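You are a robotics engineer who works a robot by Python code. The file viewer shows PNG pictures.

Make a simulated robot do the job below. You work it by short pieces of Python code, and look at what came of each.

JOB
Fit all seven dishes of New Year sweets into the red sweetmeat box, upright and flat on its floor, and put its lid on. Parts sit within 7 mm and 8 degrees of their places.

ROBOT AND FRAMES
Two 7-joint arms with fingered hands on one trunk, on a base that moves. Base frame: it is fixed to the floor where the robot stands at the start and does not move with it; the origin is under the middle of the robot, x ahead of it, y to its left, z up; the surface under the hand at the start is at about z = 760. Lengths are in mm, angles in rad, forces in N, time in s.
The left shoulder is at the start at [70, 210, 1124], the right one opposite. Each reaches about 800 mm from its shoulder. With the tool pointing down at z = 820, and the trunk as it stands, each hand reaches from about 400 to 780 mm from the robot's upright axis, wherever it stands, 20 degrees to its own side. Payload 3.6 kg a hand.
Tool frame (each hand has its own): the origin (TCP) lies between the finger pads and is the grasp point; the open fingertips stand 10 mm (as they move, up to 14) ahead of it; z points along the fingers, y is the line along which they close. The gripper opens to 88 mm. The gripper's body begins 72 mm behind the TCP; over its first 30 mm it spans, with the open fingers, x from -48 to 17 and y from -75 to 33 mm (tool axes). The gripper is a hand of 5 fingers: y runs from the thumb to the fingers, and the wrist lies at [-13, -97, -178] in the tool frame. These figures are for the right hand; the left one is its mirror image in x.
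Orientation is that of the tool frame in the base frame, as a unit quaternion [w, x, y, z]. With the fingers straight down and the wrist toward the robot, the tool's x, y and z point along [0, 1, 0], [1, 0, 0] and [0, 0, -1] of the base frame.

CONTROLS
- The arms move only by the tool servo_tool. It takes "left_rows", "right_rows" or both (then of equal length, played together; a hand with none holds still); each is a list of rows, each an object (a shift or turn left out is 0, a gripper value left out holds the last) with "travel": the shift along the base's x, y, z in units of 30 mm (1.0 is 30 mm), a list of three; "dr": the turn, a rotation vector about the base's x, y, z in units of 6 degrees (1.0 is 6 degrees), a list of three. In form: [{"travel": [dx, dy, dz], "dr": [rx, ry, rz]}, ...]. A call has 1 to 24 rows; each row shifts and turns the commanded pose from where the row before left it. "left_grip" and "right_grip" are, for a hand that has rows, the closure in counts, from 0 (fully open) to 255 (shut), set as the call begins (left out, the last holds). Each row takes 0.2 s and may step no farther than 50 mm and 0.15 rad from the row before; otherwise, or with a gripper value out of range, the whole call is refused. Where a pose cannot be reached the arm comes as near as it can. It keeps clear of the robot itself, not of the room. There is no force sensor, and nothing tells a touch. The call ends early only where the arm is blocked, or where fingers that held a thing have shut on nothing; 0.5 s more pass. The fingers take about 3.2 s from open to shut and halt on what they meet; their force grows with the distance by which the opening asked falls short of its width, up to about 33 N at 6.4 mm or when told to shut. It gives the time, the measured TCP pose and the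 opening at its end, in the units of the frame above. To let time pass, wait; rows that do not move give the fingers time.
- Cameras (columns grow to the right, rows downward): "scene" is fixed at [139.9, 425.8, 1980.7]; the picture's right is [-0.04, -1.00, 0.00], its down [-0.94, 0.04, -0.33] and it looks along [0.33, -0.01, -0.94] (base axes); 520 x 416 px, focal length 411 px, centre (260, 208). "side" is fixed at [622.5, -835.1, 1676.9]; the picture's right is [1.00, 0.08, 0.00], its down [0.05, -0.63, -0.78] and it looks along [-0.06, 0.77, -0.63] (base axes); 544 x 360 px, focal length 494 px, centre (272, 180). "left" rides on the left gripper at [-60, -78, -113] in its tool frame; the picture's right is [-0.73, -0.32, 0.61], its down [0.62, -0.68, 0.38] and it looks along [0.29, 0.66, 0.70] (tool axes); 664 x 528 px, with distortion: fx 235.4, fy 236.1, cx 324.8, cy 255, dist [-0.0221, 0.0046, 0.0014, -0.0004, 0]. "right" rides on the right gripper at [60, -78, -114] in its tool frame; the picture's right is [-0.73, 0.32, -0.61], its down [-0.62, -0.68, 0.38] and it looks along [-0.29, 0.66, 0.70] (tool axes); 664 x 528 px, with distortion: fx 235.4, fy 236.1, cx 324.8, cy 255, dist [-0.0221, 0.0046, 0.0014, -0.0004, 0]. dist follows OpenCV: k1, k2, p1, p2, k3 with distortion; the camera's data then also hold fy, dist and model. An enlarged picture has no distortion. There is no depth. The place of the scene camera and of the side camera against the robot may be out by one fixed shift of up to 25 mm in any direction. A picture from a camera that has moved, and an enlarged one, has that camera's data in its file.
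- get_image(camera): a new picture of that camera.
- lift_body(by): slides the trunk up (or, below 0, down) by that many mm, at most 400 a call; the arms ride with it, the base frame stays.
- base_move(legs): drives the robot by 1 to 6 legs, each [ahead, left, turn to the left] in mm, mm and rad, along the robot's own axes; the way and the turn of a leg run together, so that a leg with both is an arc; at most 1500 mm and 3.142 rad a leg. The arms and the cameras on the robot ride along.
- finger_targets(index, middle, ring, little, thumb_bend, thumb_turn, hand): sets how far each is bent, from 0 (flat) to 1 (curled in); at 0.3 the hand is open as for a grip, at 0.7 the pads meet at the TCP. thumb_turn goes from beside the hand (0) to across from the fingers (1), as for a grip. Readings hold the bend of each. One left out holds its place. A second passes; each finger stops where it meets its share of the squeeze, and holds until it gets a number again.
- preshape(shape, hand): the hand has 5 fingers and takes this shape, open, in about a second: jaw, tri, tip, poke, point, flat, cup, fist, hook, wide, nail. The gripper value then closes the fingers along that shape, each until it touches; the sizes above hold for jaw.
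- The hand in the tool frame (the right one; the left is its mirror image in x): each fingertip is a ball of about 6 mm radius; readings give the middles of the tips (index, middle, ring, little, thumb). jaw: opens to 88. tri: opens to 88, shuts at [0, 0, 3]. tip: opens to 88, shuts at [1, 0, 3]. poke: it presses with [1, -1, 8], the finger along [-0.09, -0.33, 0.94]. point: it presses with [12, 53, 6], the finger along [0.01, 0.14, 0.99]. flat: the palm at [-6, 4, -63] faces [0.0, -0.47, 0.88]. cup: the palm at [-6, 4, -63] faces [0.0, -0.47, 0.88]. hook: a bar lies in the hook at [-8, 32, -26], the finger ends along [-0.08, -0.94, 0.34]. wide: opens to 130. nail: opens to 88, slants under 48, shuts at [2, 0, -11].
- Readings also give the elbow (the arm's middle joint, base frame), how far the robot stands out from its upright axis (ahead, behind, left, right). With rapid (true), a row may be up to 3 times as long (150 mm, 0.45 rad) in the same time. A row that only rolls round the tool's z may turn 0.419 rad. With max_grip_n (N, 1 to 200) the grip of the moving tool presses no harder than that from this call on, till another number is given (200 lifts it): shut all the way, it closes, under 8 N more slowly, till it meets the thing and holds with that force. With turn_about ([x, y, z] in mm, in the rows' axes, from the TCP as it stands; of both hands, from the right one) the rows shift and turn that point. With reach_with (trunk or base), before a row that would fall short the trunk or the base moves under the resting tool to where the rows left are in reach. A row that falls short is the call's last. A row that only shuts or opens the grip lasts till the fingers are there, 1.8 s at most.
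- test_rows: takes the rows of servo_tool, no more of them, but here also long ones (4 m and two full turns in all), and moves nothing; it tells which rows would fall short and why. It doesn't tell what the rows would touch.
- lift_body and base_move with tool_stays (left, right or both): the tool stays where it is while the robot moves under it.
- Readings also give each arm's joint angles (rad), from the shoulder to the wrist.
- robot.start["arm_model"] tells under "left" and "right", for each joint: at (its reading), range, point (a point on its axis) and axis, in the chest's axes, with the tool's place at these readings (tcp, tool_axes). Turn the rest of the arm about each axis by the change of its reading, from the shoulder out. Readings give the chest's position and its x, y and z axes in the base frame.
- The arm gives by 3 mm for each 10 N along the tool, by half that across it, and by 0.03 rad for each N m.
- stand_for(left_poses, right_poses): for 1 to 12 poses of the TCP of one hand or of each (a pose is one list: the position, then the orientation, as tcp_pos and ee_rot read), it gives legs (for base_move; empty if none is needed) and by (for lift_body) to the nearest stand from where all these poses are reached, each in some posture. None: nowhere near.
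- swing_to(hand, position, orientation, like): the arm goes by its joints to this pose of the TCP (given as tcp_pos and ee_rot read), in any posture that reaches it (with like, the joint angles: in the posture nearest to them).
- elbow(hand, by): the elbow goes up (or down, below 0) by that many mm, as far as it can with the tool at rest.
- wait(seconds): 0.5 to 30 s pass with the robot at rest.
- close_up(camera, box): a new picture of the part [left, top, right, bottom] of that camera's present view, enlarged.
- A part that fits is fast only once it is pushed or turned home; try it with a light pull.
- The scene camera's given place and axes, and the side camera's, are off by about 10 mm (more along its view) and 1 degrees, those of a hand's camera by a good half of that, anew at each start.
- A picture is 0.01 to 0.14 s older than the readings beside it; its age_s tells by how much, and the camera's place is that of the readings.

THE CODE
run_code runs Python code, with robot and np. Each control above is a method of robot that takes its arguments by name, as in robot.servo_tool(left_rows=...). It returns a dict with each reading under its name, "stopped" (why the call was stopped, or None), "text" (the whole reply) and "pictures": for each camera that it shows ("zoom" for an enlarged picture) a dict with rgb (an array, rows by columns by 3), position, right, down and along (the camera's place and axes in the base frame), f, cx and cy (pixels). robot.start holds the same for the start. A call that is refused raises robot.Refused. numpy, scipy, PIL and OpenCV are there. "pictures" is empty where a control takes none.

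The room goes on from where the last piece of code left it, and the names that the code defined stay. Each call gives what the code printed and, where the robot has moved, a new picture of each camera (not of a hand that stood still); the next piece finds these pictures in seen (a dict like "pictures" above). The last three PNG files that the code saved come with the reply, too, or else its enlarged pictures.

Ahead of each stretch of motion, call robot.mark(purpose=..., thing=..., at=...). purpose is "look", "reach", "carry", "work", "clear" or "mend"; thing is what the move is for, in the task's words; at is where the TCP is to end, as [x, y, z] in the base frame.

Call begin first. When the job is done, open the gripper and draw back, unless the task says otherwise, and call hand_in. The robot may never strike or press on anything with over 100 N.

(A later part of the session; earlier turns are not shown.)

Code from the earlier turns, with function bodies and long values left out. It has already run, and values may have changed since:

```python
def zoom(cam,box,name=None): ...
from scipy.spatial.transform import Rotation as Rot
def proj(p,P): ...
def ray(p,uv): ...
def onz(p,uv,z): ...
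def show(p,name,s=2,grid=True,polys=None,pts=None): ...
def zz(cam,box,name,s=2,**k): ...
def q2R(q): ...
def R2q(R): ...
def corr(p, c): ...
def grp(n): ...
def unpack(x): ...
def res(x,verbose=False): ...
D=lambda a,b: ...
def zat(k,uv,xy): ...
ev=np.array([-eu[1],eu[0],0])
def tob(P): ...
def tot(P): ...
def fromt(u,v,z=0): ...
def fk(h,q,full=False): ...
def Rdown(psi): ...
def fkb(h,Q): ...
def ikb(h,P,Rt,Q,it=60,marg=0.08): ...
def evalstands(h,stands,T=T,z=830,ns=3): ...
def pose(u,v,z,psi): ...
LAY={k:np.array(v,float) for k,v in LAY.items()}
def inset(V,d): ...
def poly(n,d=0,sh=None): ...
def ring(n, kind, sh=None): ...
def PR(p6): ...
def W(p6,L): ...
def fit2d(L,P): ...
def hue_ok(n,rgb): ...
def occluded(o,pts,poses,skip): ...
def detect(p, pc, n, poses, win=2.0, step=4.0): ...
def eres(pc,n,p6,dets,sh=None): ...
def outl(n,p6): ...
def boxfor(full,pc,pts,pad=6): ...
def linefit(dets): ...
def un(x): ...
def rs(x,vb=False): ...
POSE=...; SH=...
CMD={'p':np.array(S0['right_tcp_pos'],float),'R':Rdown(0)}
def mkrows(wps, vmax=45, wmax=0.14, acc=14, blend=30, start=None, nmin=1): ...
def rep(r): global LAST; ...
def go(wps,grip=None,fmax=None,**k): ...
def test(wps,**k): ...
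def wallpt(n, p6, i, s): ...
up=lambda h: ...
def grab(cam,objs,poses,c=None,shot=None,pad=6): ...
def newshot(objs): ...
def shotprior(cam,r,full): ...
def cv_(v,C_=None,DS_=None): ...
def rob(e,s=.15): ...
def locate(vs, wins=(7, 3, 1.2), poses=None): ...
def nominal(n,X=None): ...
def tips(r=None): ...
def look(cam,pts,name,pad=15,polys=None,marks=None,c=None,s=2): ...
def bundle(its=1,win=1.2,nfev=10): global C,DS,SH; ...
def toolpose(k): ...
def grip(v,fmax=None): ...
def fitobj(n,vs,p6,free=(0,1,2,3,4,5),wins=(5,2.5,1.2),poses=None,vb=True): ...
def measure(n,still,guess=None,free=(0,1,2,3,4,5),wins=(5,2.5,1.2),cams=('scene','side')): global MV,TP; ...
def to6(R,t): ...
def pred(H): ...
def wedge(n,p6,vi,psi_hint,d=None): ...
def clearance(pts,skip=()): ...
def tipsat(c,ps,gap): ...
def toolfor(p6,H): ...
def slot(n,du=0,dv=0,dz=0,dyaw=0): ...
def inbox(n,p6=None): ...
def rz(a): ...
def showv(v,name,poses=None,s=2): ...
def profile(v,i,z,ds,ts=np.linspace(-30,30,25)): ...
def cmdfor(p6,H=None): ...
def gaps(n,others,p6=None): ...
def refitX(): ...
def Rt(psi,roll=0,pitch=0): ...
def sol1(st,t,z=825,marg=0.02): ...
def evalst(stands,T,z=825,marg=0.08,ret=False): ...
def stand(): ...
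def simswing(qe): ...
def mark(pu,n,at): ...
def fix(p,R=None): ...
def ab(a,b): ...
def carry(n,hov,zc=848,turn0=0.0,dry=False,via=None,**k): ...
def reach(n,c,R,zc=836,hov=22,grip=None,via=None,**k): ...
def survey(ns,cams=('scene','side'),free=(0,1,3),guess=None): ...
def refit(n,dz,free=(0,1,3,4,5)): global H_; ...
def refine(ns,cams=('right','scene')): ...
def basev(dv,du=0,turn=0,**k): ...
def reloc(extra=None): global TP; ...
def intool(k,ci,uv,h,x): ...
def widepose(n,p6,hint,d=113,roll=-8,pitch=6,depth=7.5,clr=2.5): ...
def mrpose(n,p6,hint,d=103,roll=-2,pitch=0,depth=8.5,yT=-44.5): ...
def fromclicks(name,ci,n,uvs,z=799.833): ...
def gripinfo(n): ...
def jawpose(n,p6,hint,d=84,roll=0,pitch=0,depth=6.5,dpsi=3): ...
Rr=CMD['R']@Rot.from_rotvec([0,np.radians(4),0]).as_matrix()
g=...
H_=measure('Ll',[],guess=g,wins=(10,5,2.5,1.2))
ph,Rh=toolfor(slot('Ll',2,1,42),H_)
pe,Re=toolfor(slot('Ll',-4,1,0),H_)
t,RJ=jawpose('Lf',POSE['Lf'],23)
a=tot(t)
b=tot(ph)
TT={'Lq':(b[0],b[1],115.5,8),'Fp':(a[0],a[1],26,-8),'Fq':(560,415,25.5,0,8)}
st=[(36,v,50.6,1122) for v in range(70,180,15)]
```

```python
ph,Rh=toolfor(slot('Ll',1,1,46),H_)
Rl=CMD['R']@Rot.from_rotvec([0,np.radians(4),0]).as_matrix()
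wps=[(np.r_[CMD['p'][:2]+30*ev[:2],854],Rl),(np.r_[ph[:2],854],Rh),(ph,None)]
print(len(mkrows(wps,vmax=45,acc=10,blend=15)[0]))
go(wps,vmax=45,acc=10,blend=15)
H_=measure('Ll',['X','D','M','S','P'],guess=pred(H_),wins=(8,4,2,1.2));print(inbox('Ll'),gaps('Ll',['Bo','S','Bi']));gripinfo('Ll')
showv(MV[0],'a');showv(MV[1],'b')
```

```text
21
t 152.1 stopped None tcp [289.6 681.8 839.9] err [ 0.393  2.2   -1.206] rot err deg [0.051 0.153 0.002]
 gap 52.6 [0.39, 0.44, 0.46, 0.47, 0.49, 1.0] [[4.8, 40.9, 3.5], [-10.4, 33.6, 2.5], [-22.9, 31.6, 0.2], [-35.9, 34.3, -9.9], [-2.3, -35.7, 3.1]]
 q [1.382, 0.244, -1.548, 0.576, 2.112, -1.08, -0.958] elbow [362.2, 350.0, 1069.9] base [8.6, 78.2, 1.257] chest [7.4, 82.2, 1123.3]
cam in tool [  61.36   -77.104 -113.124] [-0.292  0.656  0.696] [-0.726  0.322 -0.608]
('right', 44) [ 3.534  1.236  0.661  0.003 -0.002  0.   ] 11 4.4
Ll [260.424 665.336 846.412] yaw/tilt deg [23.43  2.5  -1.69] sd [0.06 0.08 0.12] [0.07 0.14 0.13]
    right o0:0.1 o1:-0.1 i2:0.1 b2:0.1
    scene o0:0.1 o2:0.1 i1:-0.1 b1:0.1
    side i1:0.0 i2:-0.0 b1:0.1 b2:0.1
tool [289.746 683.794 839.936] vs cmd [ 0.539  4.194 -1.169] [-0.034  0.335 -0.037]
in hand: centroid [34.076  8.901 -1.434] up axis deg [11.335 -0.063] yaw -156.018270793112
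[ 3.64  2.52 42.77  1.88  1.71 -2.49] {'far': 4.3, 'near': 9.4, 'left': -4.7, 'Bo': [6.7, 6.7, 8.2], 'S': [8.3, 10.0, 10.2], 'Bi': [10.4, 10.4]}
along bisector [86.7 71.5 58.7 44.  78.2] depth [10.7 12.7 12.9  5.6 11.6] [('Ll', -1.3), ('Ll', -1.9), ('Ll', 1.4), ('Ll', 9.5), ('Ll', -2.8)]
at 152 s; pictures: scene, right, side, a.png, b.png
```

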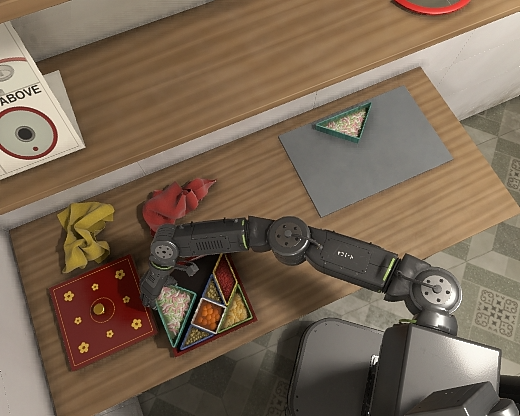

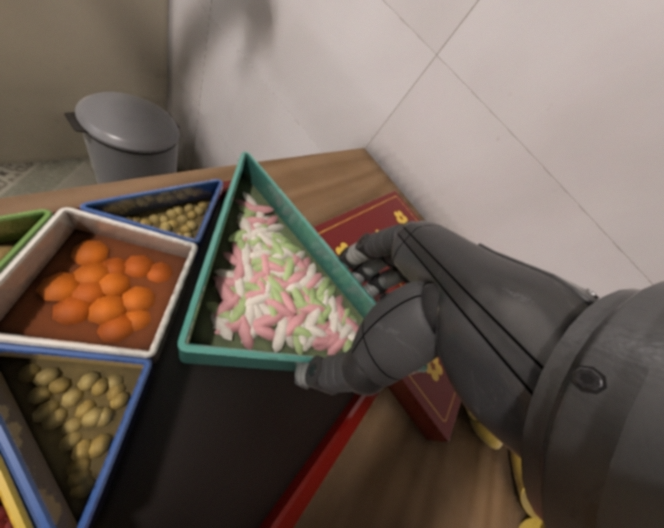

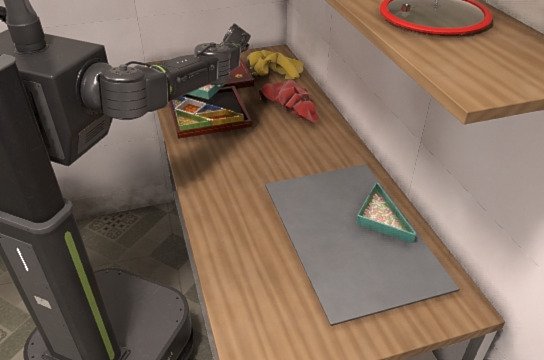

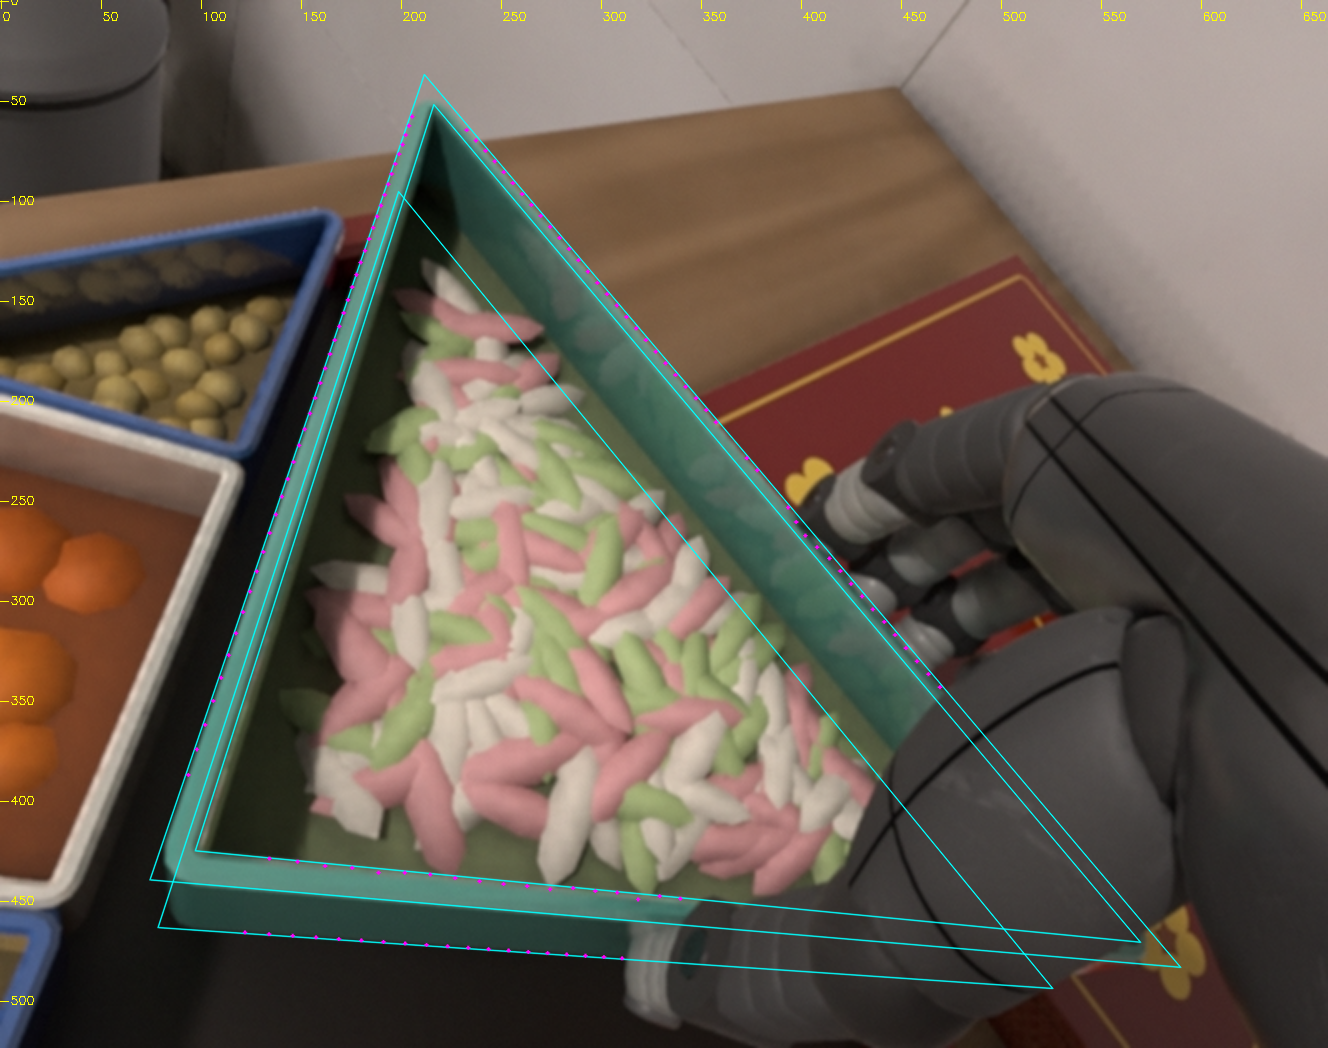

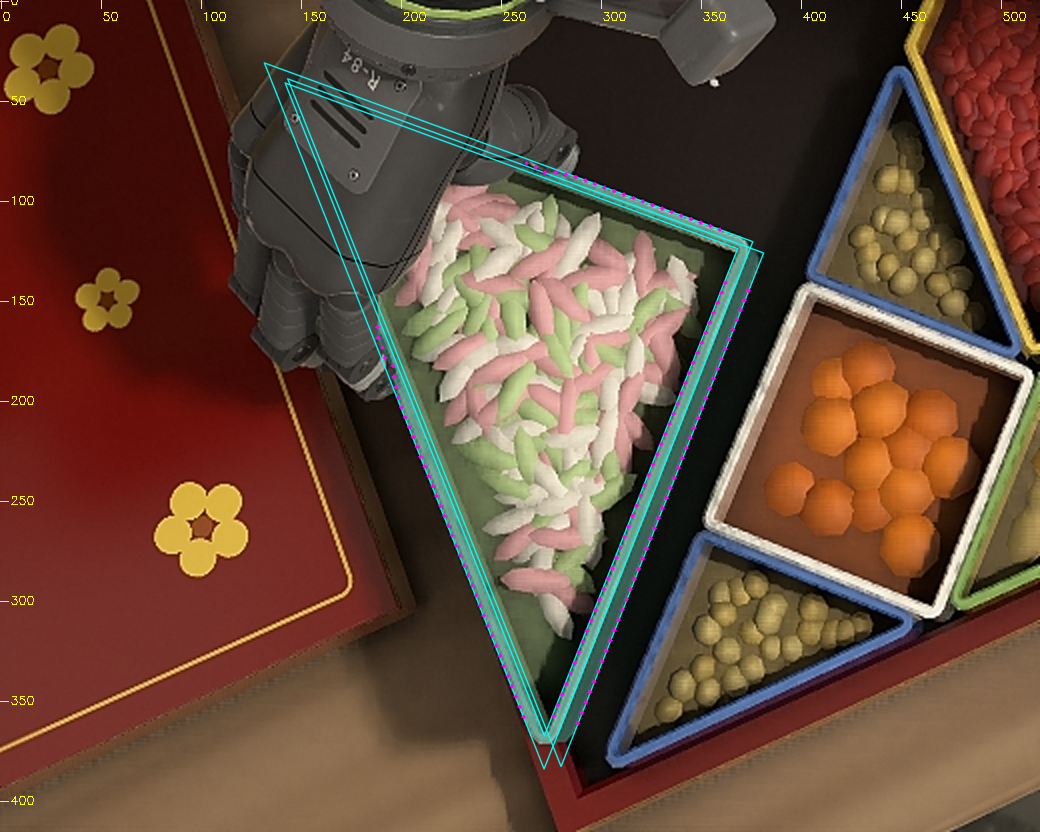

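```python
import inspect
print(CMD)
print(POSE['Ll'])
inbox('Ll')
```

```text
{'p': array([289.207, 679.6  , 841.106]), 'R': array([[-0.674, -0.732, -0.099],
       [-0.725,  0.682, -0.102],
       [ 0.142,  0.003, -0.99 ]])}
[260.424 665.336 846.412   0.409   0.044  -0.03 ]
at 152 s; pictures: none, as the robot has not moved
```

```python
print(inbox('Ll'),gaps('Ll',['M','S','Bi','P','Bo']))
print(LAY['Ll'],LAY['Lf'],SH)
for du,dv,dz in[(1,-1.5,34),(1,-1.5,12),(-1,-1,2),(-4,1,0.5)]:
    p6=slot('Ll',du,dv,dz);p,R=cmdfor(p6)
    print((du,dv,dz),p,gaps('Ll',['M','S','Bi','P','Bo'],p6))
    tp,tR=toolfor(p6,H_);T=tp+np.array(LAST['right_fingertips'])@tR.T
    print(np.round((T-POSE['X'][:3])@PR(POSE['X']),1))
    test([(p,R)],vmax=60)
print(LAST['right_joints'] if 'right_joints' in LAST else [k for k in LAST])
```

```text
[ 3.64  2.52 42.77  1.88  1.71 -2.49] {'far': 4.3, 'near': 9.4, 'left': -4.7, 'S': [8.3, 10.0, 10.2], 'Bi': [10.4, 10.4], 'Bo': [6.7, 6.7, 8.2]}
[[ 2.  2.]
 [-2.  2.]
 [ 0.  0.]] [[ 2. -2.]
 [ 2.  2.]
 [ 0.  0.]] {'A': np.float64(219.84286731608634), 'g': np.float64(0.6727750438199647), 'w': np.float64(3.340822587592214), 'H': np.float64(31.034489116551818), 'r': np.float64(1.4153664384251516), 'Xo': np.float64(120.64412600174941), 'Xc': 112.0, 'Do': np.float64(120.46491664964711)}
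(1, -1.5, 34) [288.59  673.608 830.673] {'far': 5.7, 'near': 7.7, 'left': 2.6, 'S': [3.7, 3.8, 4.3], 'Bi': [4.8, 4.8], 'Bo': [4.4, 4.9, 4.9]}
[[ 13.6 112.2  41.3]
 [ 30.4 111.5  39.3]
 [ 42.8 114.8  39. ]
 [ 55.3 123.1  46.4]
 [ 50.7  44.8  40.3]]
3 rows: every row is in reach
right fingertips at the last pose, as now bent (base frame): [[256.0, 698.0, 828.0], [272.0, 704.0, 825.0], [282.0, 712.0, 826.0], [291.0, 724.0, 833.0], [316.0, 649.0, 827.0]]
(1, -1.5, 12) [288.59  673.608 808.673] {'far': 5.7, 'near': 7.7, 'left': 2.6, 'S': [3.7, 3.8, 4.3], 'Bi': [4.8, 4.8], 'Bo': [4.4, 4.9, 4.9]}
[[ 13.6 112.2  19.3]
 [ 30.4 111.5  17.3]
 [ 42.8 114.8  17. ]
 [ 55.3 123.1  24.4]
 [ 50.7  44.8  18.3]]
3 rows: every row is in reach
right fingertips at the last pose, as now bent (base frame): [[256.0, 698.0, 806.0], [272.0, 704.0, 803.0], [282.0, 712.0, 804.0], [291.0, 724.0, 811.0], [316.0, 649.0, 805.0]]
(-1, -1, 2) [286.547 673.339 798.673] {'far': 7.7, 'near': 5.7, 'left': 2.1, 'S': [2.6, 2.7, 3.2], 'Bi': [4.9, 4.9], 'Bo': [3.3, 3.9, 4.0]}
[[ 11.6 112.7   9.3]
 [ 28.4 112.    7.3]
 [ 40.8 115.3   7. ]
 [ 53.3 123.6  14.4]
 [ 48.7  45.3   8.3]]
3 rows: every row is in reach
right fingertips at the last pose, as now bent (base frame): [[254.0, 698.0, 796.0], [269.0, 704.0, 793.0], [280.0, 712.0, 794.0], [289.0, 723.0, 801.0], [313.0, 649.0, 795.0]]
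(-4, 1, 0.5) [283.022 674.097 797.173] {'near': 2.7, 'left': 0.1, 'S': [2.0, 2.5, 2.9], 'Bi': [7.0, 7.0], 'Bo': [2.6, 3.2, 4.5]}
[[  8.6 114.7   7.8]
 [ 25.4 114.    5.8]
 [ 37.8 117.3   5.5]
 [ 50.3 125.6  12.9]
 [ 45.7  47.3   6.8]]
4 rows: every row is in reach
right fingertips at the last pose, as now bent (base frame): [[251.0, 699.0, 795.0], [266.0, 704.0, 792.0], [277.0, 712.0, 792.0], [286.0, 724.0, 799.0], [310.0, 649.0, 793.0]]
['stopped', 'text', 'time', 'left_tcp_pos', 'left_ee_rot', 'left_finger_gap', 'left_shape', 'left_bend', 'left_fingertips', 'left_joint angles', 'left_elbow', 'right_tcp_pos', 'right_ee_rot', 'right_finger_gap', 'right_shape', 'right_bend', 'right_fingertips', 'right_joint angles', 'right_elbow', "right joints allow a turn about the tool's z of", 'trunk travel left (down, up)', 'robot x, y, heading', 'stands out', 'chest position', 'chest axes', 'pictures']
at 152 s; pictures: scene, side
```

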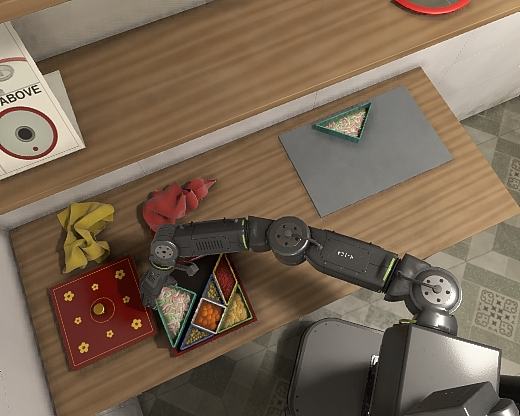

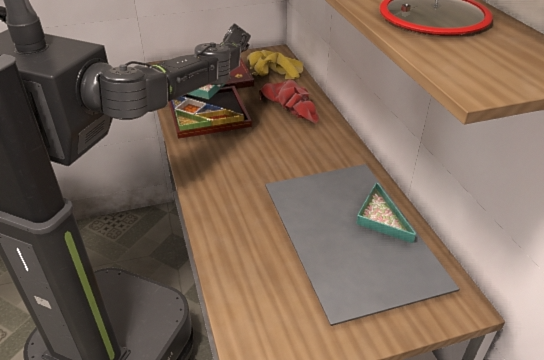

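```python
w=[cmdfor(slot('Ll',1.5,-2.3,35)),cmdfor(slot('Ll',1.0,-2.2,14)),cmdfor(slot('Ll',0,-1.8,6))]
mark('carry','Ll',cmdfor(slot('Ll',-4,1,0.5))[0])
go(w,vmax=9,acc=5,blend=3,wmax=0.05)
H_=measure('Ll',['X','D','M','S','P'],guess=pred(H_))
print(inbox('Ll'),gaps('Ll',['M','S','Bi','P','Bo']))
showv(MV[0],'a')
```

```text
t 154.0 stopped None tcp [288.  675.4 800.3] err [ 0.229  2.438 -2.373] rot err deg [ 0.045  0.041 -0.098]
 gap 52.5 [0.38, 0.44, 0.46, 0.47, 0.52, 1.0] [[4.8, 40.9, 3.5], [-10.4, 33.6, 2.5], [-22.9, 31.6, 0.2], [-35.9, 34.3, -9.9], [-0.5, -36.2, 3.1]]
 q [1.311, 0.161, -1.508, 0.393, 2.122, -1.108, -1.033] elbow [340.1, 356.0, 1043.1] base [8.6, 78.2, 1.257] chest [7.4, 82.2, 1123.3]
cam in tool [  59.683  -79.076 -115.124] [-0.292  0.658  0.694] [-0.726  0.32  -0.609]
('right', 45) [ 3.559 -0.907  2.214 -0.    -0.006 -0.003] 9 8.7
Ll [258.577 661.123 809.853] yaw/tilt deg [20.89 -0.33 -0.13] sd [0.07 0.09 0.1 ] [0.09 0.1  0.1 ]
    right o0:0.3 o1:-0.1 i2:0.2 b2:0.0
    scene o0:-0.1 o2:0.1 i1:-0.0 b1:-2.5
    side o0:-0.1 i1:-0.2 i2:0.0 b2:-0.2
tool [288.748 678.255 801.594] vs cmd [ 0.978  5.293 -1.079] [-0.143  0.084  0.003]
in hand: centroid [34.403  9.267 -1.591] up axis deg [11.106 -0.003] yaw -155.31719405583792
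[ 0.38 -0.72  6.21 -0.65 -0.35  0.  ] {'far': 5.9, 'near': 7.4, 'left': 0.6, 'S': [3.3, 3.3, 4.6], 'Bi': [5.3, 5.3], 'Bo': [4.8, 6.1, 6.2]}
at 154 s; pictures: scene, right, side, a.png
```

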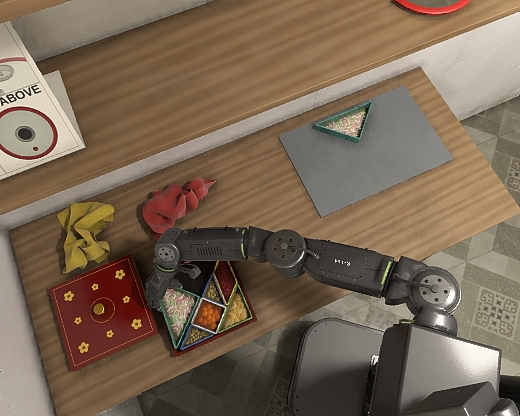

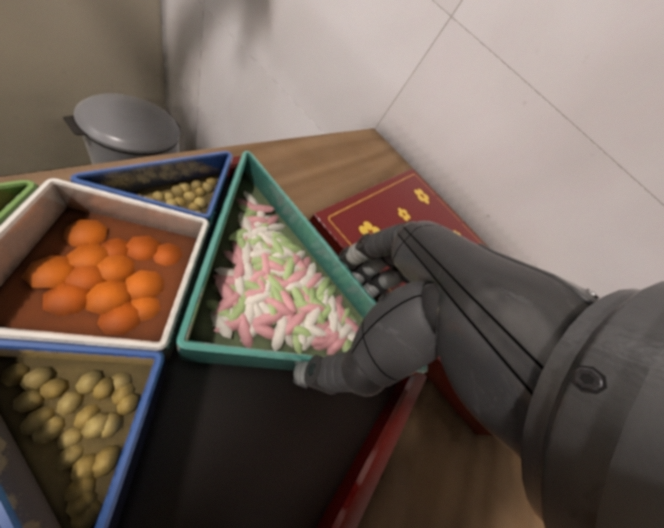

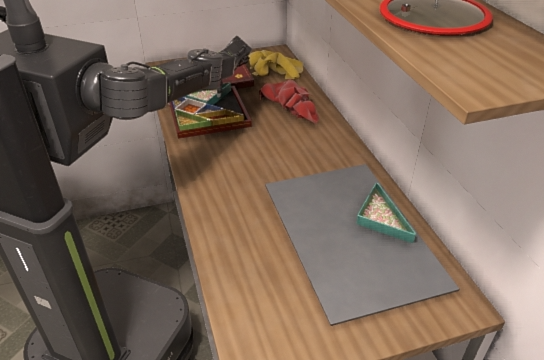

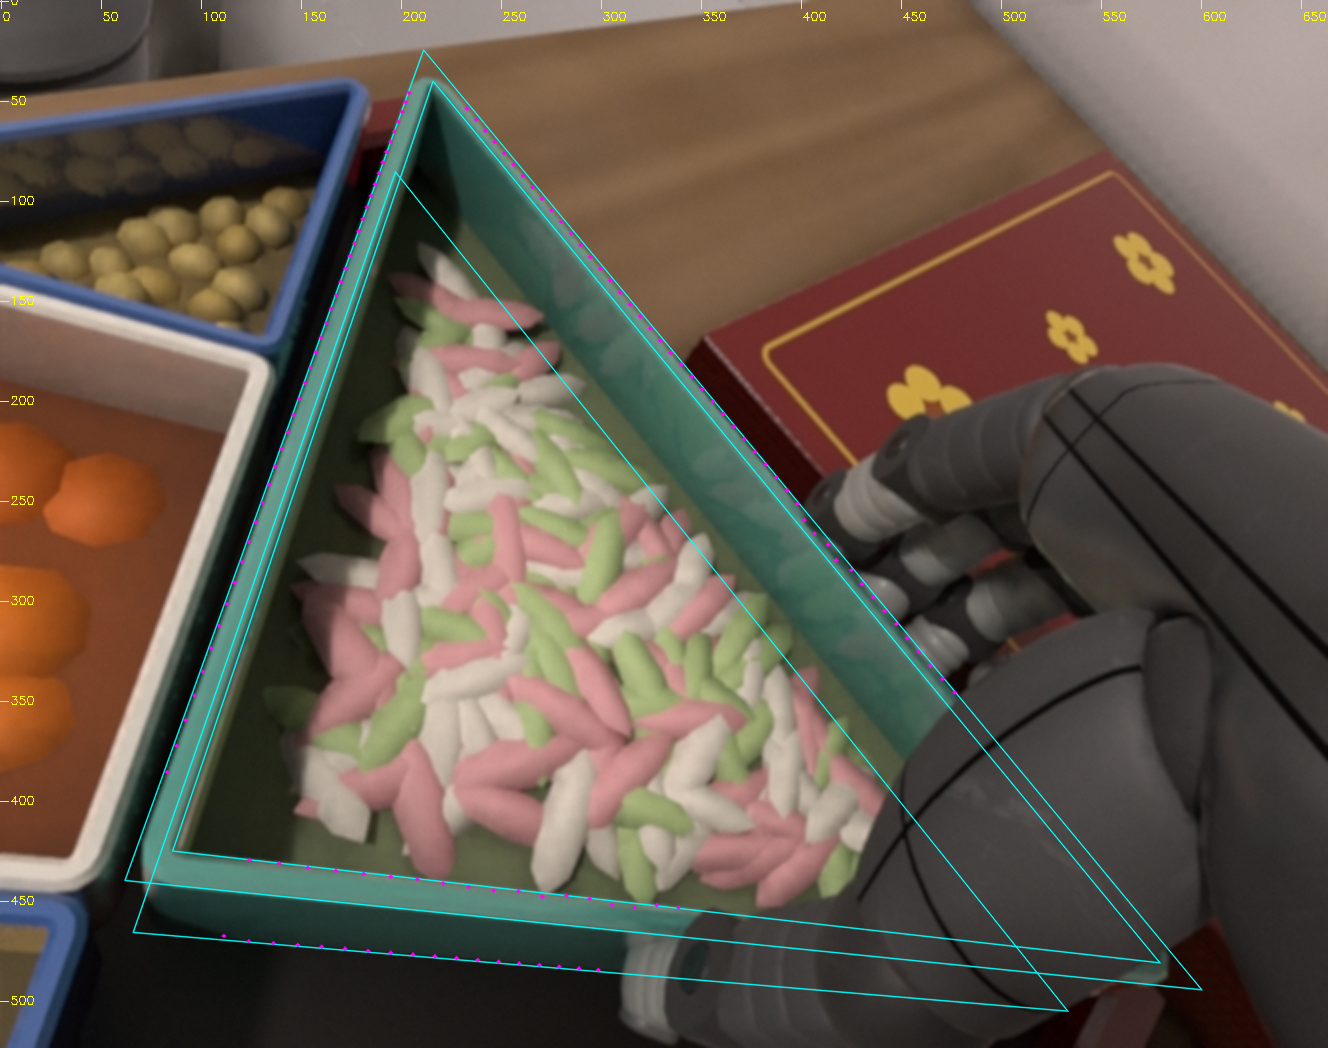

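```python
w=[cmdfor(slot('Ll',-4.0,0.4,2.0)),cmdfor(slot('Ll',-4.5,0.7,0.2))]
go(w,vmax=3,acc=2.5,blend=1,wmax=0.03)
H_=measure('Ll',['X','D','M','S','P'],guess=pred(H_))
print(inbox('Ll'),gaps('Ll',['M','S','Bi','P','Bo']))
T=TP[0]+np.array(LAST['right_fingertips'])@TP[1].T
print(np.round((T-POSE['X'][:3])@PR(POSE['X']),1))
showv(MV[0],'a')
```

```text
t 155.4 stopped None tcp [284.2 675.2 797.6] err [1.704 2.316 0.908] rot err deg [ 0.297  0.18  -0.083]
 gap 52.1 [0.39, 0.46, 0.47, 0.47, 0.51, 0.99] [[4.8, 40.4, 3.0], [-10.3, 32.3, 2.9], [-22.9, 31.6, 0.2], [-35.9, 34.3, -9.9], [0.2, -36.6, 0.9]]
 q [1.3, 0.127, -1.494, 0.335, 2.126, -1.115, -1.073] elbow [332.7, 359.5, 1041.9] base [8.6, 78.2, 1.257] chest [7.0, 80.6, 1121.5]
cam in tool [  60.794  -77.565 -113.033] [-0.29   0.656  0.697] [-0.728  0.322 -0.605]
('right', 46) [ 4.551  0.221  1.512 -0.001 -0.002 -0.001] 9 5.9
Ll [254.645 660.045 805.117] yaw/tilt deg [20.94  0.96 -0.55] sd [0.07 0.09 0.1 ] [0.09 0.1  0.1 ]
    right o0:0.4 o1:-0.1 i2:0.2 b2:0.1
    scene o0:-0.1 o2:0.3 i1:0.0
    side o0:-0.1 i1:-0.2 i2:0.0 b2:-0.2
tool [284.615 678.287 797.369] vs cmd [2.119 5.403 0.677] [ 0.023  0.245 -0.195]
in hand: centroid [34.85   8.689 -0.98 ] up axis deg [12.149 -0.048] yaw -154.82892686568
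[-3.68 -0.28  1.48 -0.6   0.69 -0.86] {'near': 3.3, 'left': 0.3, 'S': [0.8, 1.5, 2.0], 'Bi': [5.8, 5.8], 'Bo': [2.2, 3.4, 4.5]}
[[  9.6 113.7   9.8]
 [ 26.4 112.4   7. ]
 [ 38.5 117.    7.2]
 [ 50.8 125.4  14.6]
 [ 45.5  45.4  10.7]]
at 155 s; pictures: scene, right, side, a.png
```

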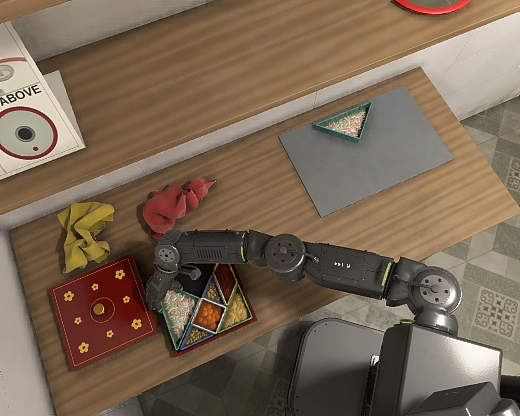

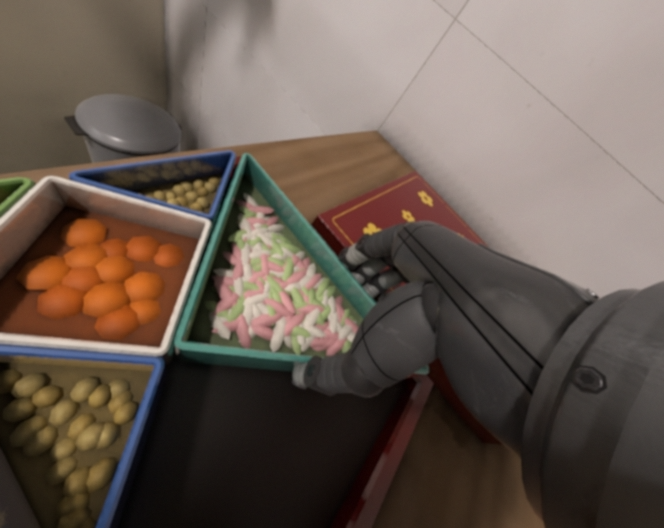

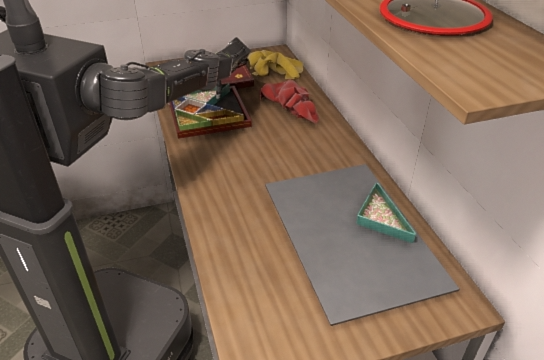

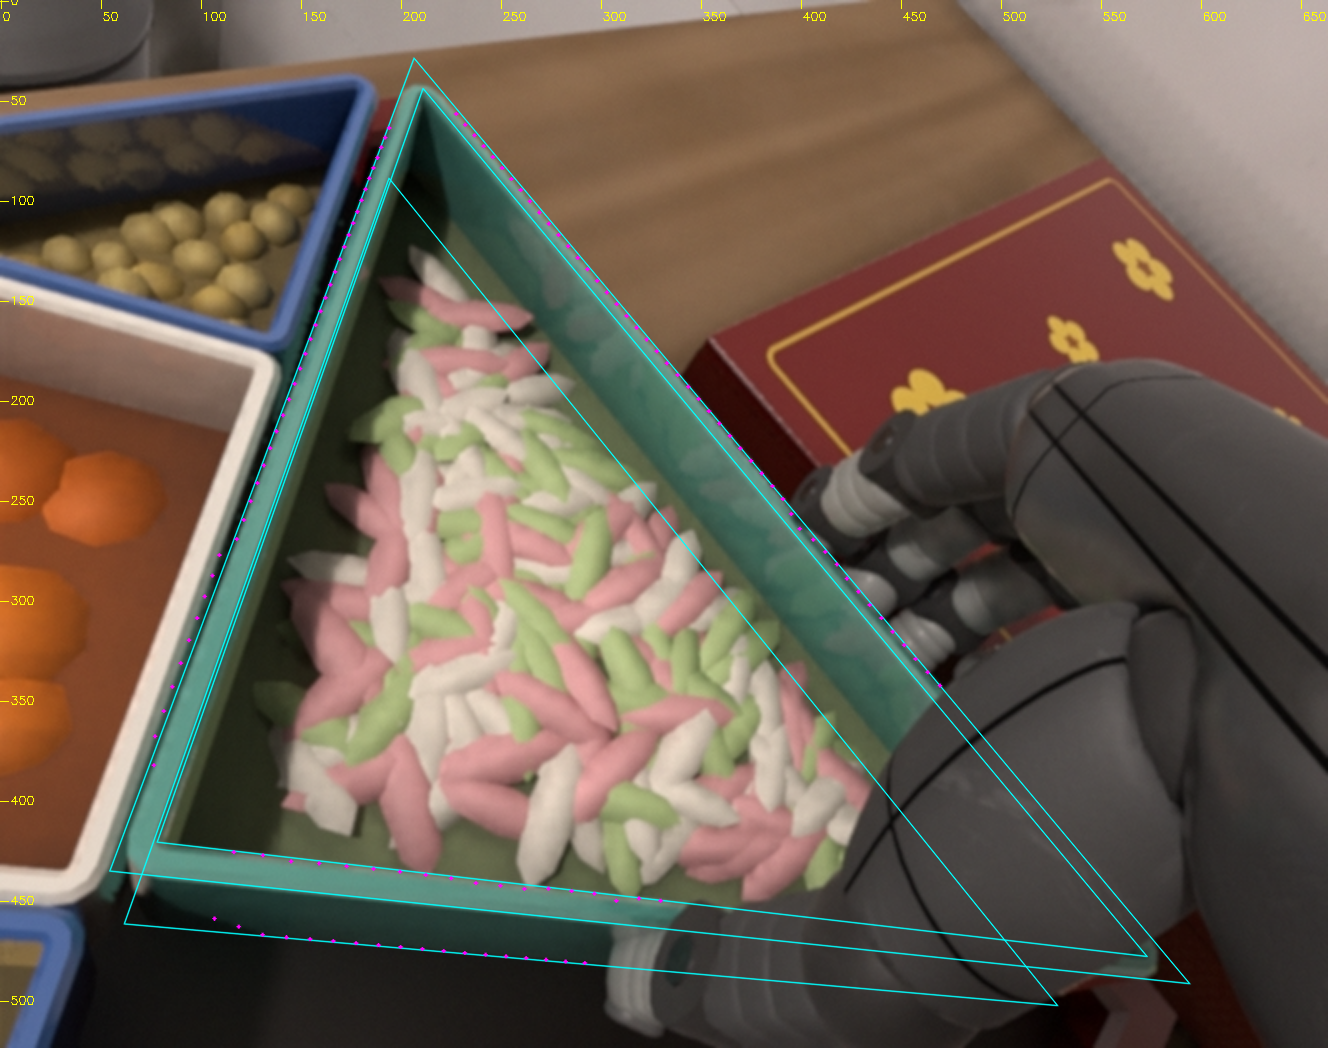

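```python
p6=slot('Ll',-4.4,0.8,2.8);p6[4:6]=POSE['Ll'][4:6]*0.6
go([cmdfor(p6)],vmax=3,acc=3,wmax=0.03)
mark('clear','Ll',CMD['p']+up(45))
grip(0)
POSE['Ll']=slot('Ll',-4.4,0.5)
measure('Ll',['X','D','M','S','P'])
print(inbox('Ll'),gaps('Ll',['M','S','Bi','P','Bo']))
T=TP[0]+np.array(LAST['right_fingertips'])@TP[1].T
print(np.round((T-POSE['X'][:3])@PR(POSE['X']),1),clearance(T))
showv(MV[0],'a')
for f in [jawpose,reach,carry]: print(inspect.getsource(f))
```

```text
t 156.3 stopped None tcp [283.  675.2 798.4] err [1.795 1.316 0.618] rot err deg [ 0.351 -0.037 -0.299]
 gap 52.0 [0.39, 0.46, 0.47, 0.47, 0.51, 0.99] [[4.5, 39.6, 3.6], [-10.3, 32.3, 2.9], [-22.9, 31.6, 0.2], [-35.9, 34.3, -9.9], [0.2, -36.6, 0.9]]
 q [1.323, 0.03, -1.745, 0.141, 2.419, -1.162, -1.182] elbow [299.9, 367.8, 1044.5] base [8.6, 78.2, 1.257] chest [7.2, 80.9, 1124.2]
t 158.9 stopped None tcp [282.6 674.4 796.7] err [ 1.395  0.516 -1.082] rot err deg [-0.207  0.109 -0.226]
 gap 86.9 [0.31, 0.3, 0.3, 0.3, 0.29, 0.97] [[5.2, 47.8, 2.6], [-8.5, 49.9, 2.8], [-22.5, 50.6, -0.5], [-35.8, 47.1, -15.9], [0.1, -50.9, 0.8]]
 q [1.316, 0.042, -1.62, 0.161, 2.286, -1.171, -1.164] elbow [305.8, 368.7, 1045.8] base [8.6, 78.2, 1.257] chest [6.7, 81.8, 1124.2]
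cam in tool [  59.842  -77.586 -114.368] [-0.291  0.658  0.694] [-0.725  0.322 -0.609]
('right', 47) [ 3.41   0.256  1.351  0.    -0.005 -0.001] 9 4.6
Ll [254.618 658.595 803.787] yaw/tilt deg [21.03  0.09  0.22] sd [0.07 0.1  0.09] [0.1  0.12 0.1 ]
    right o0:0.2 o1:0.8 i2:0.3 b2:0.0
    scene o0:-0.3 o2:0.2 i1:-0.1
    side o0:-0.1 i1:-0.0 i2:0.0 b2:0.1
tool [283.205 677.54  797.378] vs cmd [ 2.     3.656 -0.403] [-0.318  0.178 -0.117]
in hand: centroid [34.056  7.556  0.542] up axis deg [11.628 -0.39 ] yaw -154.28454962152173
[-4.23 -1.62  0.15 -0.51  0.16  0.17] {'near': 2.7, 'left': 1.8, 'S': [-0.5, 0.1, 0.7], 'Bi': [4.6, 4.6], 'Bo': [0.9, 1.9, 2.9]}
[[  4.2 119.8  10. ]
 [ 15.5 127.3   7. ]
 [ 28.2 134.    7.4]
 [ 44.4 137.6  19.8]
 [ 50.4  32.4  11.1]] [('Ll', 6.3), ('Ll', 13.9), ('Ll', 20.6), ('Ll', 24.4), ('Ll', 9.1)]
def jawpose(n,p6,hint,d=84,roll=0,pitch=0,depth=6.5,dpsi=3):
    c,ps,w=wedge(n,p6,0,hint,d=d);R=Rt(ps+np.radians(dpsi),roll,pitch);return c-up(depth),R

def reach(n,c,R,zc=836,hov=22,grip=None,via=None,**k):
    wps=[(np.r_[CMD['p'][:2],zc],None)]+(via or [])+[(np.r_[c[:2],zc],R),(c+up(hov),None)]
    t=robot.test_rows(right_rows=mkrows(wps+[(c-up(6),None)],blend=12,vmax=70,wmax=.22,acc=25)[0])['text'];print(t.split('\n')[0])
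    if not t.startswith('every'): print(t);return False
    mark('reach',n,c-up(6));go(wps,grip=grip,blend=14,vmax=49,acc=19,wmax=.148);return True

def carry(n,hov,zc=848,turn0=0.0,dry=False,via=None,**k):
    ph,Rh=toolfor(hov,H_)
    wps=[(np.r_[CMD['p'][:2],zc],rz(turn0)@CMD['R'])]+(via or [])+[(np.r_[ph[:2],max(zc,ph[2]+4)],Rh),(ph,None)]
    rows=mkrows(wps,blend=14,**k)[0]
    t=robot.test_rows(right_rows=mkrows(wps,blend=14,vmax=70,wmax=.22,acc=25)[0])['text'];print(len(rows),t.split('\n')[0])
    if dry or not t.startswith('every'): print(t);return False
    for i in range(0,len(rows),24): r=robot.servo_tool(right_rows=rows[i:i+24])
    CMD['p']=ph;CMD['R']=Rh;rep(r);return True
at 159 s; pictures: scene, right, side, a.png
```

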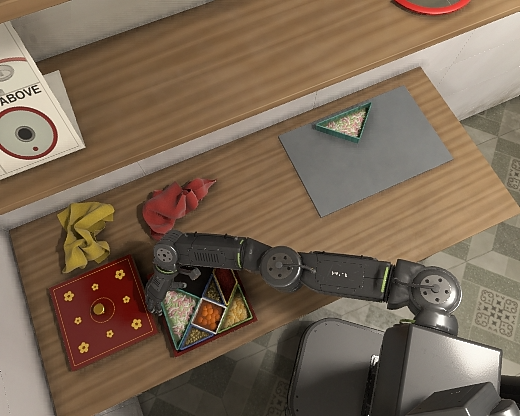

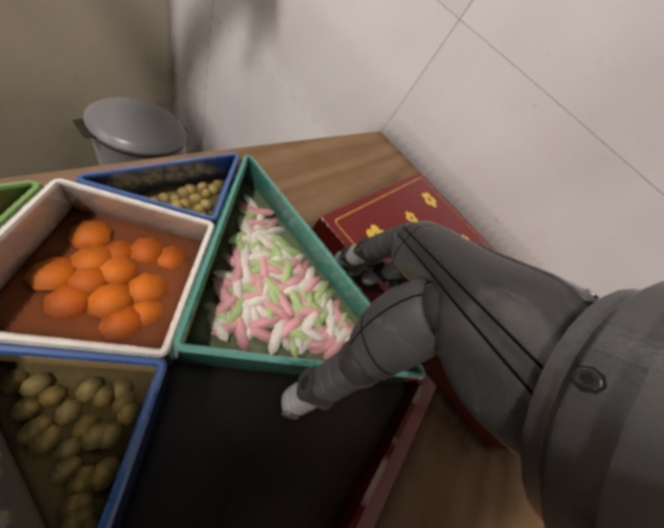

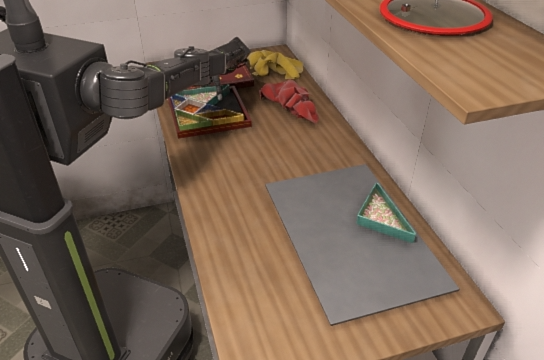

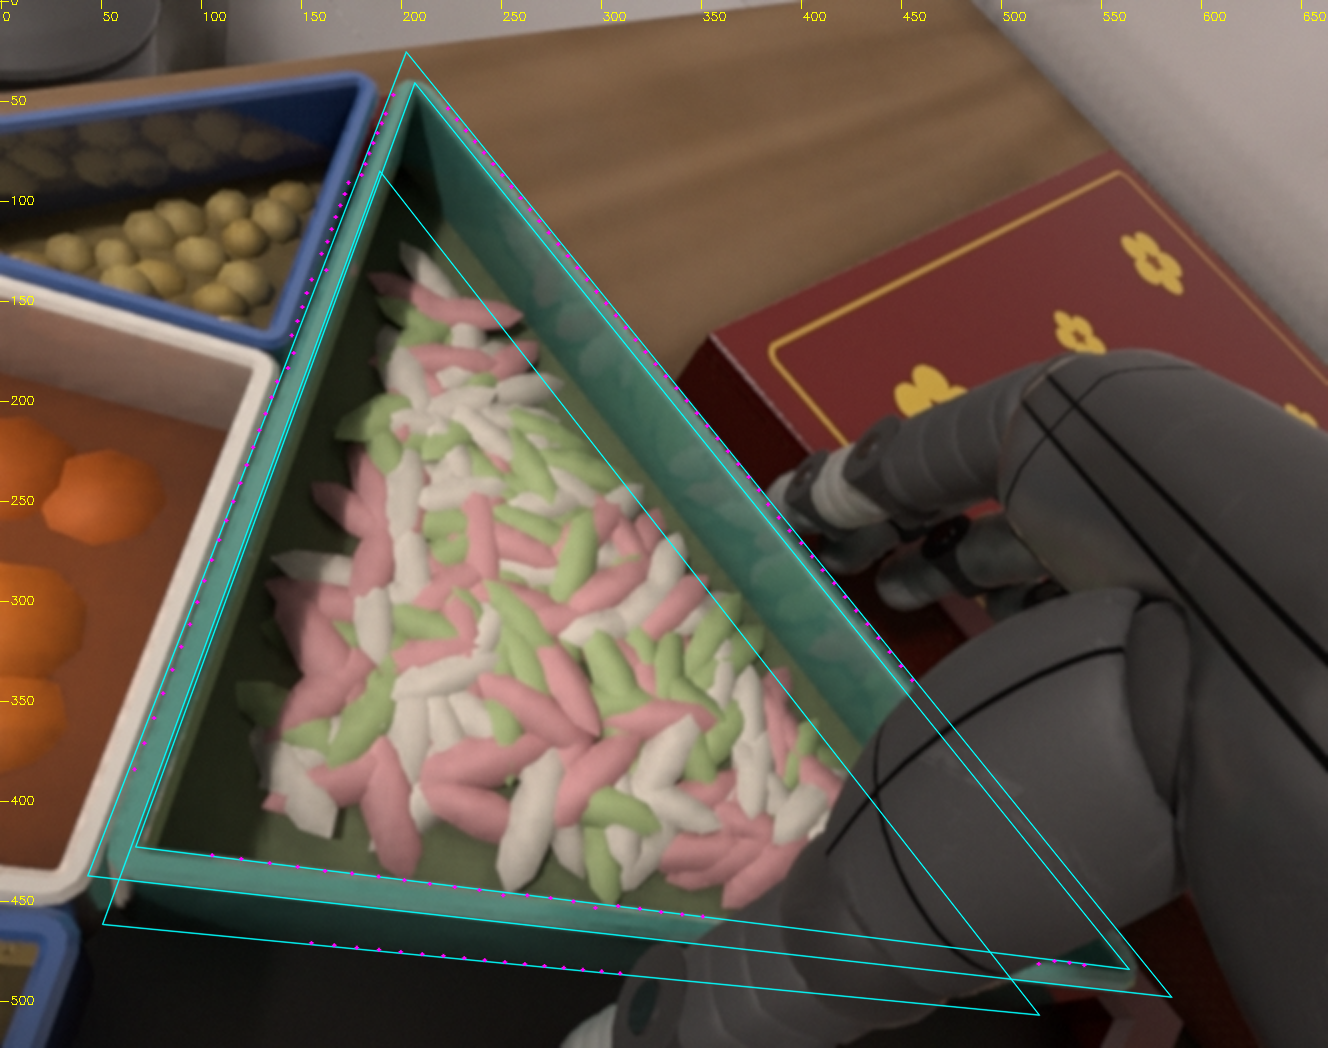

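```python
t,R=jawpose('Lf',POSE['Lf'],23,depth=4,pitch=2,roll=-1)
print(t,tot(t),R)
p0=CMD['p'].copy()
w0=[(np.r_[p0[:2]+[1,-2],838],None)]
wps=[(np.r_[p0[:2]+[1,-2],842],None),(fromt(650,170,846),Rot.from_rotvec(0.5*Rot.from_matrix(R@CMD['R'].T).as_rotvec()).as_matrix()@CMD['R']),(np.r_[t[:2],838],R),(t+up(22),None)]
txt=robot.test_rows(right_rows=mkrows(wps+[(t-up(3),None)],blend=12,vmax=70,wmax=.22,acc=25)[0])['text'];print(txt)
rows=mkrows(wps,blend=14,vmax=49,acc=19,wmax=.148)[0];print(len(rows))
if txt.startswith('every') and len(rows)<=24:
    mark('reach','Lf',t)
    go(wps,blend=14,vmax=49,acc=19,wmax=.148)
```

```text
[840.961  91.262 795.833] [ 816.202 -222.167  795.833] [[-0.739  0.673 -0.011]
 [ 0.673  0.739 -0.038]
 [-0.017 -0.035 -0.999]]
every row is in reach
right fingertips at the last pose, as now bent (base frame): [[870.0, 130.0, 788.0], [882.0, 122.0, 788.0], [892.0, 113.0, 791.0], [901.0, 103.0, 808.0], [807.0, 53.0, 793.0]]
20
t 164.3 stopped None tcp [841.3  91.1 818. ] err [ 0.339 -0.162  0.167] rot err deg [-0.174  0.052  0.24 ]
 gap 86.9 [0.31, 0.3, 0.3, 0.3, 0.29, 0.97] [[5.2, 47.8, 2.6], [-8.5, 49.9, 2.8], [-22.5, 50.6, -0.5], [-35.8, 47.1, -15.9], [0.1, -50.9, 0.8]]
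 q [1.801, 1.709, -2.33, 0.778, 2.421, -0.702, -0.866] elbow [516.9, -29.3, 1101.2] base [8.6, 78.2, 1.257] chest [8.2, 79.5, 1124.2]
at 164 s; pictures: scene, right, side
```

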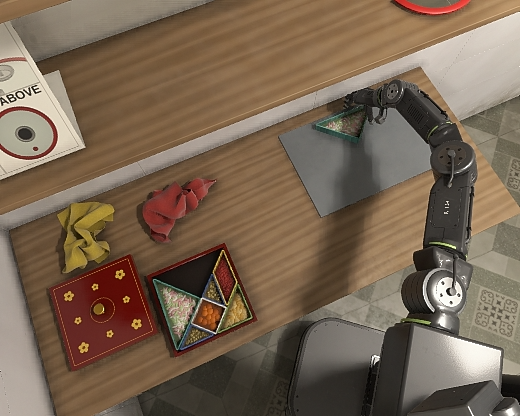

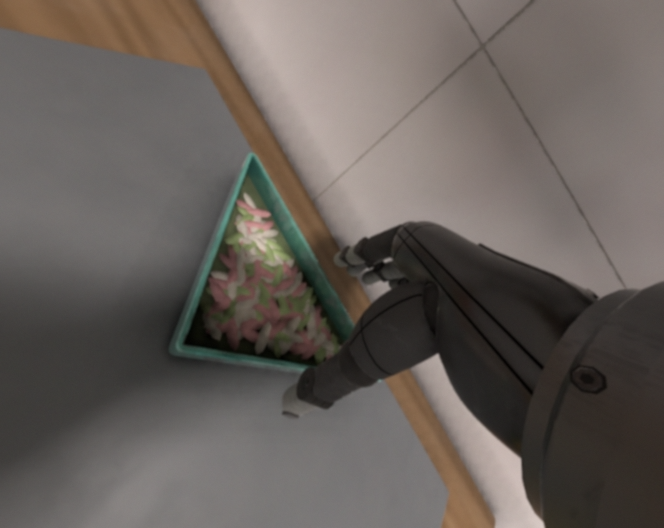

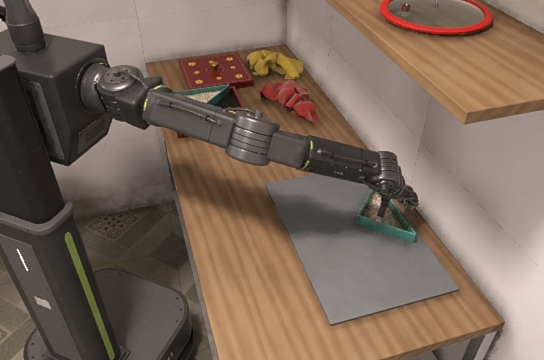

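```python
Lf0=POSE['Lf'].copy();X0=POSE['X'].copy()
H_=measure('Lf',[],free=(0,1,3))
print(Lf0,POSE['Lf'])
POSE['Lf']=Lf0.copy()
reloc()
print(TP[0]-CMD['p'])
showv(MV[0],'a')
survey(['X','D','M','S','Bi','P','Bo','Ll'],cams=('scene',))
print(POSE['X']-X0)
look('scene',W(POSE['X'],[[-125,-125,0],[125,125,20],[-125,125,0],[125,-125,20]]),'b',pad=5)
```

```text
cam in tool [  59.051  -77.705 -114.279] [-0.29   0.657  0.695] [-0.727  0.321 -0.607]
Lf [825.851 118.156 799.833] yaw/tilt deg [22.3  0.   0. ] sd [0.06 0.08 0.  ] [0.07 0.   0.  ]
    right o0:-0.5 i1:-0.6 i2:-0.4 b2:-1.5
    scene o0:0.3 o2:-0.1 i1:0.1 b1:0.1
    side o0:-0.2 o1:-0.2 i2:0.1 b2:-0.1
tool [841.474  90.952 818.165] vs cmd [ 0.513 -0.31   0.333] [-0.006  0.065  0.12 ]
in hand: centroid [30.148 10.293 17.475] up axis deg [-0.956 -2.048] yaw 115.50788929598643
[825.832 118.238 799.833   0.387   0.      0.   ] [825.851 118.156 799.833   0.389   0.      0.   ]
('right', 48) [ 0.063 -0.47   0.654 -0.001  0.001  0.   ] 3 0.2
tool [842.201  91.145 818.103] [ 1.24  -0.117  0.27 ] [0.901 0.045 0.103]
[ 1.24  -0.117  0.27 ]
X [284.821 593.573 785.707] yaw/tilt deg [21.55  0.    0.  ] sd [0.11 0.08 0.  ] [0.06 0.   0.  ]
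    scene o0:0.0 o2:0.0 o3:-0.0
D [261.249 868.173 785.238] yaw/tilt deg [22.  0.  0.] sd [0.08 0.08 0.  ] [0.05 0.   0.  ]
    scene o0:-0.0 o1:-0.0 o2:-0.0 o3:-0.0
M [242.777 496.957 803.642] yaw/tilt deg [21.6  0.   0. ] sd [0.16 0.15 0.  ] [0.14 0.   0.  ]
    scene o1:-0.0 i2:0.0
S [233.351 569.527 803.642] yaw/tilt deg [21.54  0.    0.  ] sd [0.11 0.11 0.  ] [0.27 0.   0.  ]
    scene o0:-0.2 o3:0.0 i2:0.2
Bi [297.118 557.374 803.642] yaw/tilt deg [21.74  0.    0.  ] sd [0.13 0.11 0.  ] [0.29 0.   0.  ]
    scene o2:-0.0 i0:0.0
P [336.903 524.957 803.642] yaw/tilt deg [21.44  0.    0.  ] sd [0.2  0.08 0.  ] [0.1 0.  0. ]
    scene o1:-0.0 o2:-0.1 i3:0.1
Bo [180.214 606.114 803.642] yaw/tilt deg [21.84  0.    0.  ] sd [0.15 0.16 0.  ] [0.22 0.   0.  ]
    scene o2:-0.0 i0:0.0
Ll [254.815 658.524 803.642] yaw/tilt deg [20.85  0.    0.  ] sd [0.11 0.08 0.  ] [0.08 0.   0.  ]
    scene o0:0.1 o2:0.0 i1:-0.1
M [-1.32 -1.14  0.    0.04  0.    0.  ] a,b [-1.74  0.13] {'near': -0.3, 'right': -0.1, 'S': [-0.6, -0.5, 0.8], 'Bi': [6.2], 'P': [-0.3, -0.2, 1.7], 'Bo': [8.8, 8.8]}
S [-1.74 -3.46  0.   -0.01  0.    0.  ] a,b [-3.68 -1.22] {'near': 1.0, 'M': [-0.6, -0.5, 0.8], 'Bi': [-0.2, -0.1, 0.1], 'P': [3.1, 3.1], 'Bo': [-0.3, -0.0, 0.0, 1.5], 'Ll': [0.3, 1.1, 1.1]}
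Bi [-1.86 -1.54  0.    0.19  0.    0.  ] a,b [-2.4   0.23] {'M': [6.2], 'S': [-0.2, -0.1, 0.1], 'P': [0.0, 0.4, 0.5, 2.4], 'Ll': [4.7, 4.7]}
P [-4.25 -0.51  0.   -0.11  0.    0.  ] a,b [-3.37  2.64] {'right': 0.4, 'M': [-0.3, -0.2, 1.7], 'S': [3.1, 3.1], 'Bi': [0.0, 0.4, 0.5, 2.4]}
Bo [-1.09 -4.87  0.    0.28  0.    0.  ] a,b [-4.21 -2.67] {'near': -0.3, 'M': [8.8, 8.8], 'S': [-0.3, -0.0, 0.0, 1.5], 'Ll': [1.6, 2.7, 3.9]}
Ll [-4.05 -1.85  0.   -0.7   0.    0.  ] a,b [-4.17  1.56] {'near': 3.0, 'left': 1.7, 'S': [0.3, 1.1, 1.1], 'Bi': [4.7, 4.7], 'Bo': [1.6, 2.7, 3.9]}
[-0.051  0.077  0.     0.     0.     0.   ]
at 164 s; pictures: a.png, b.png
```

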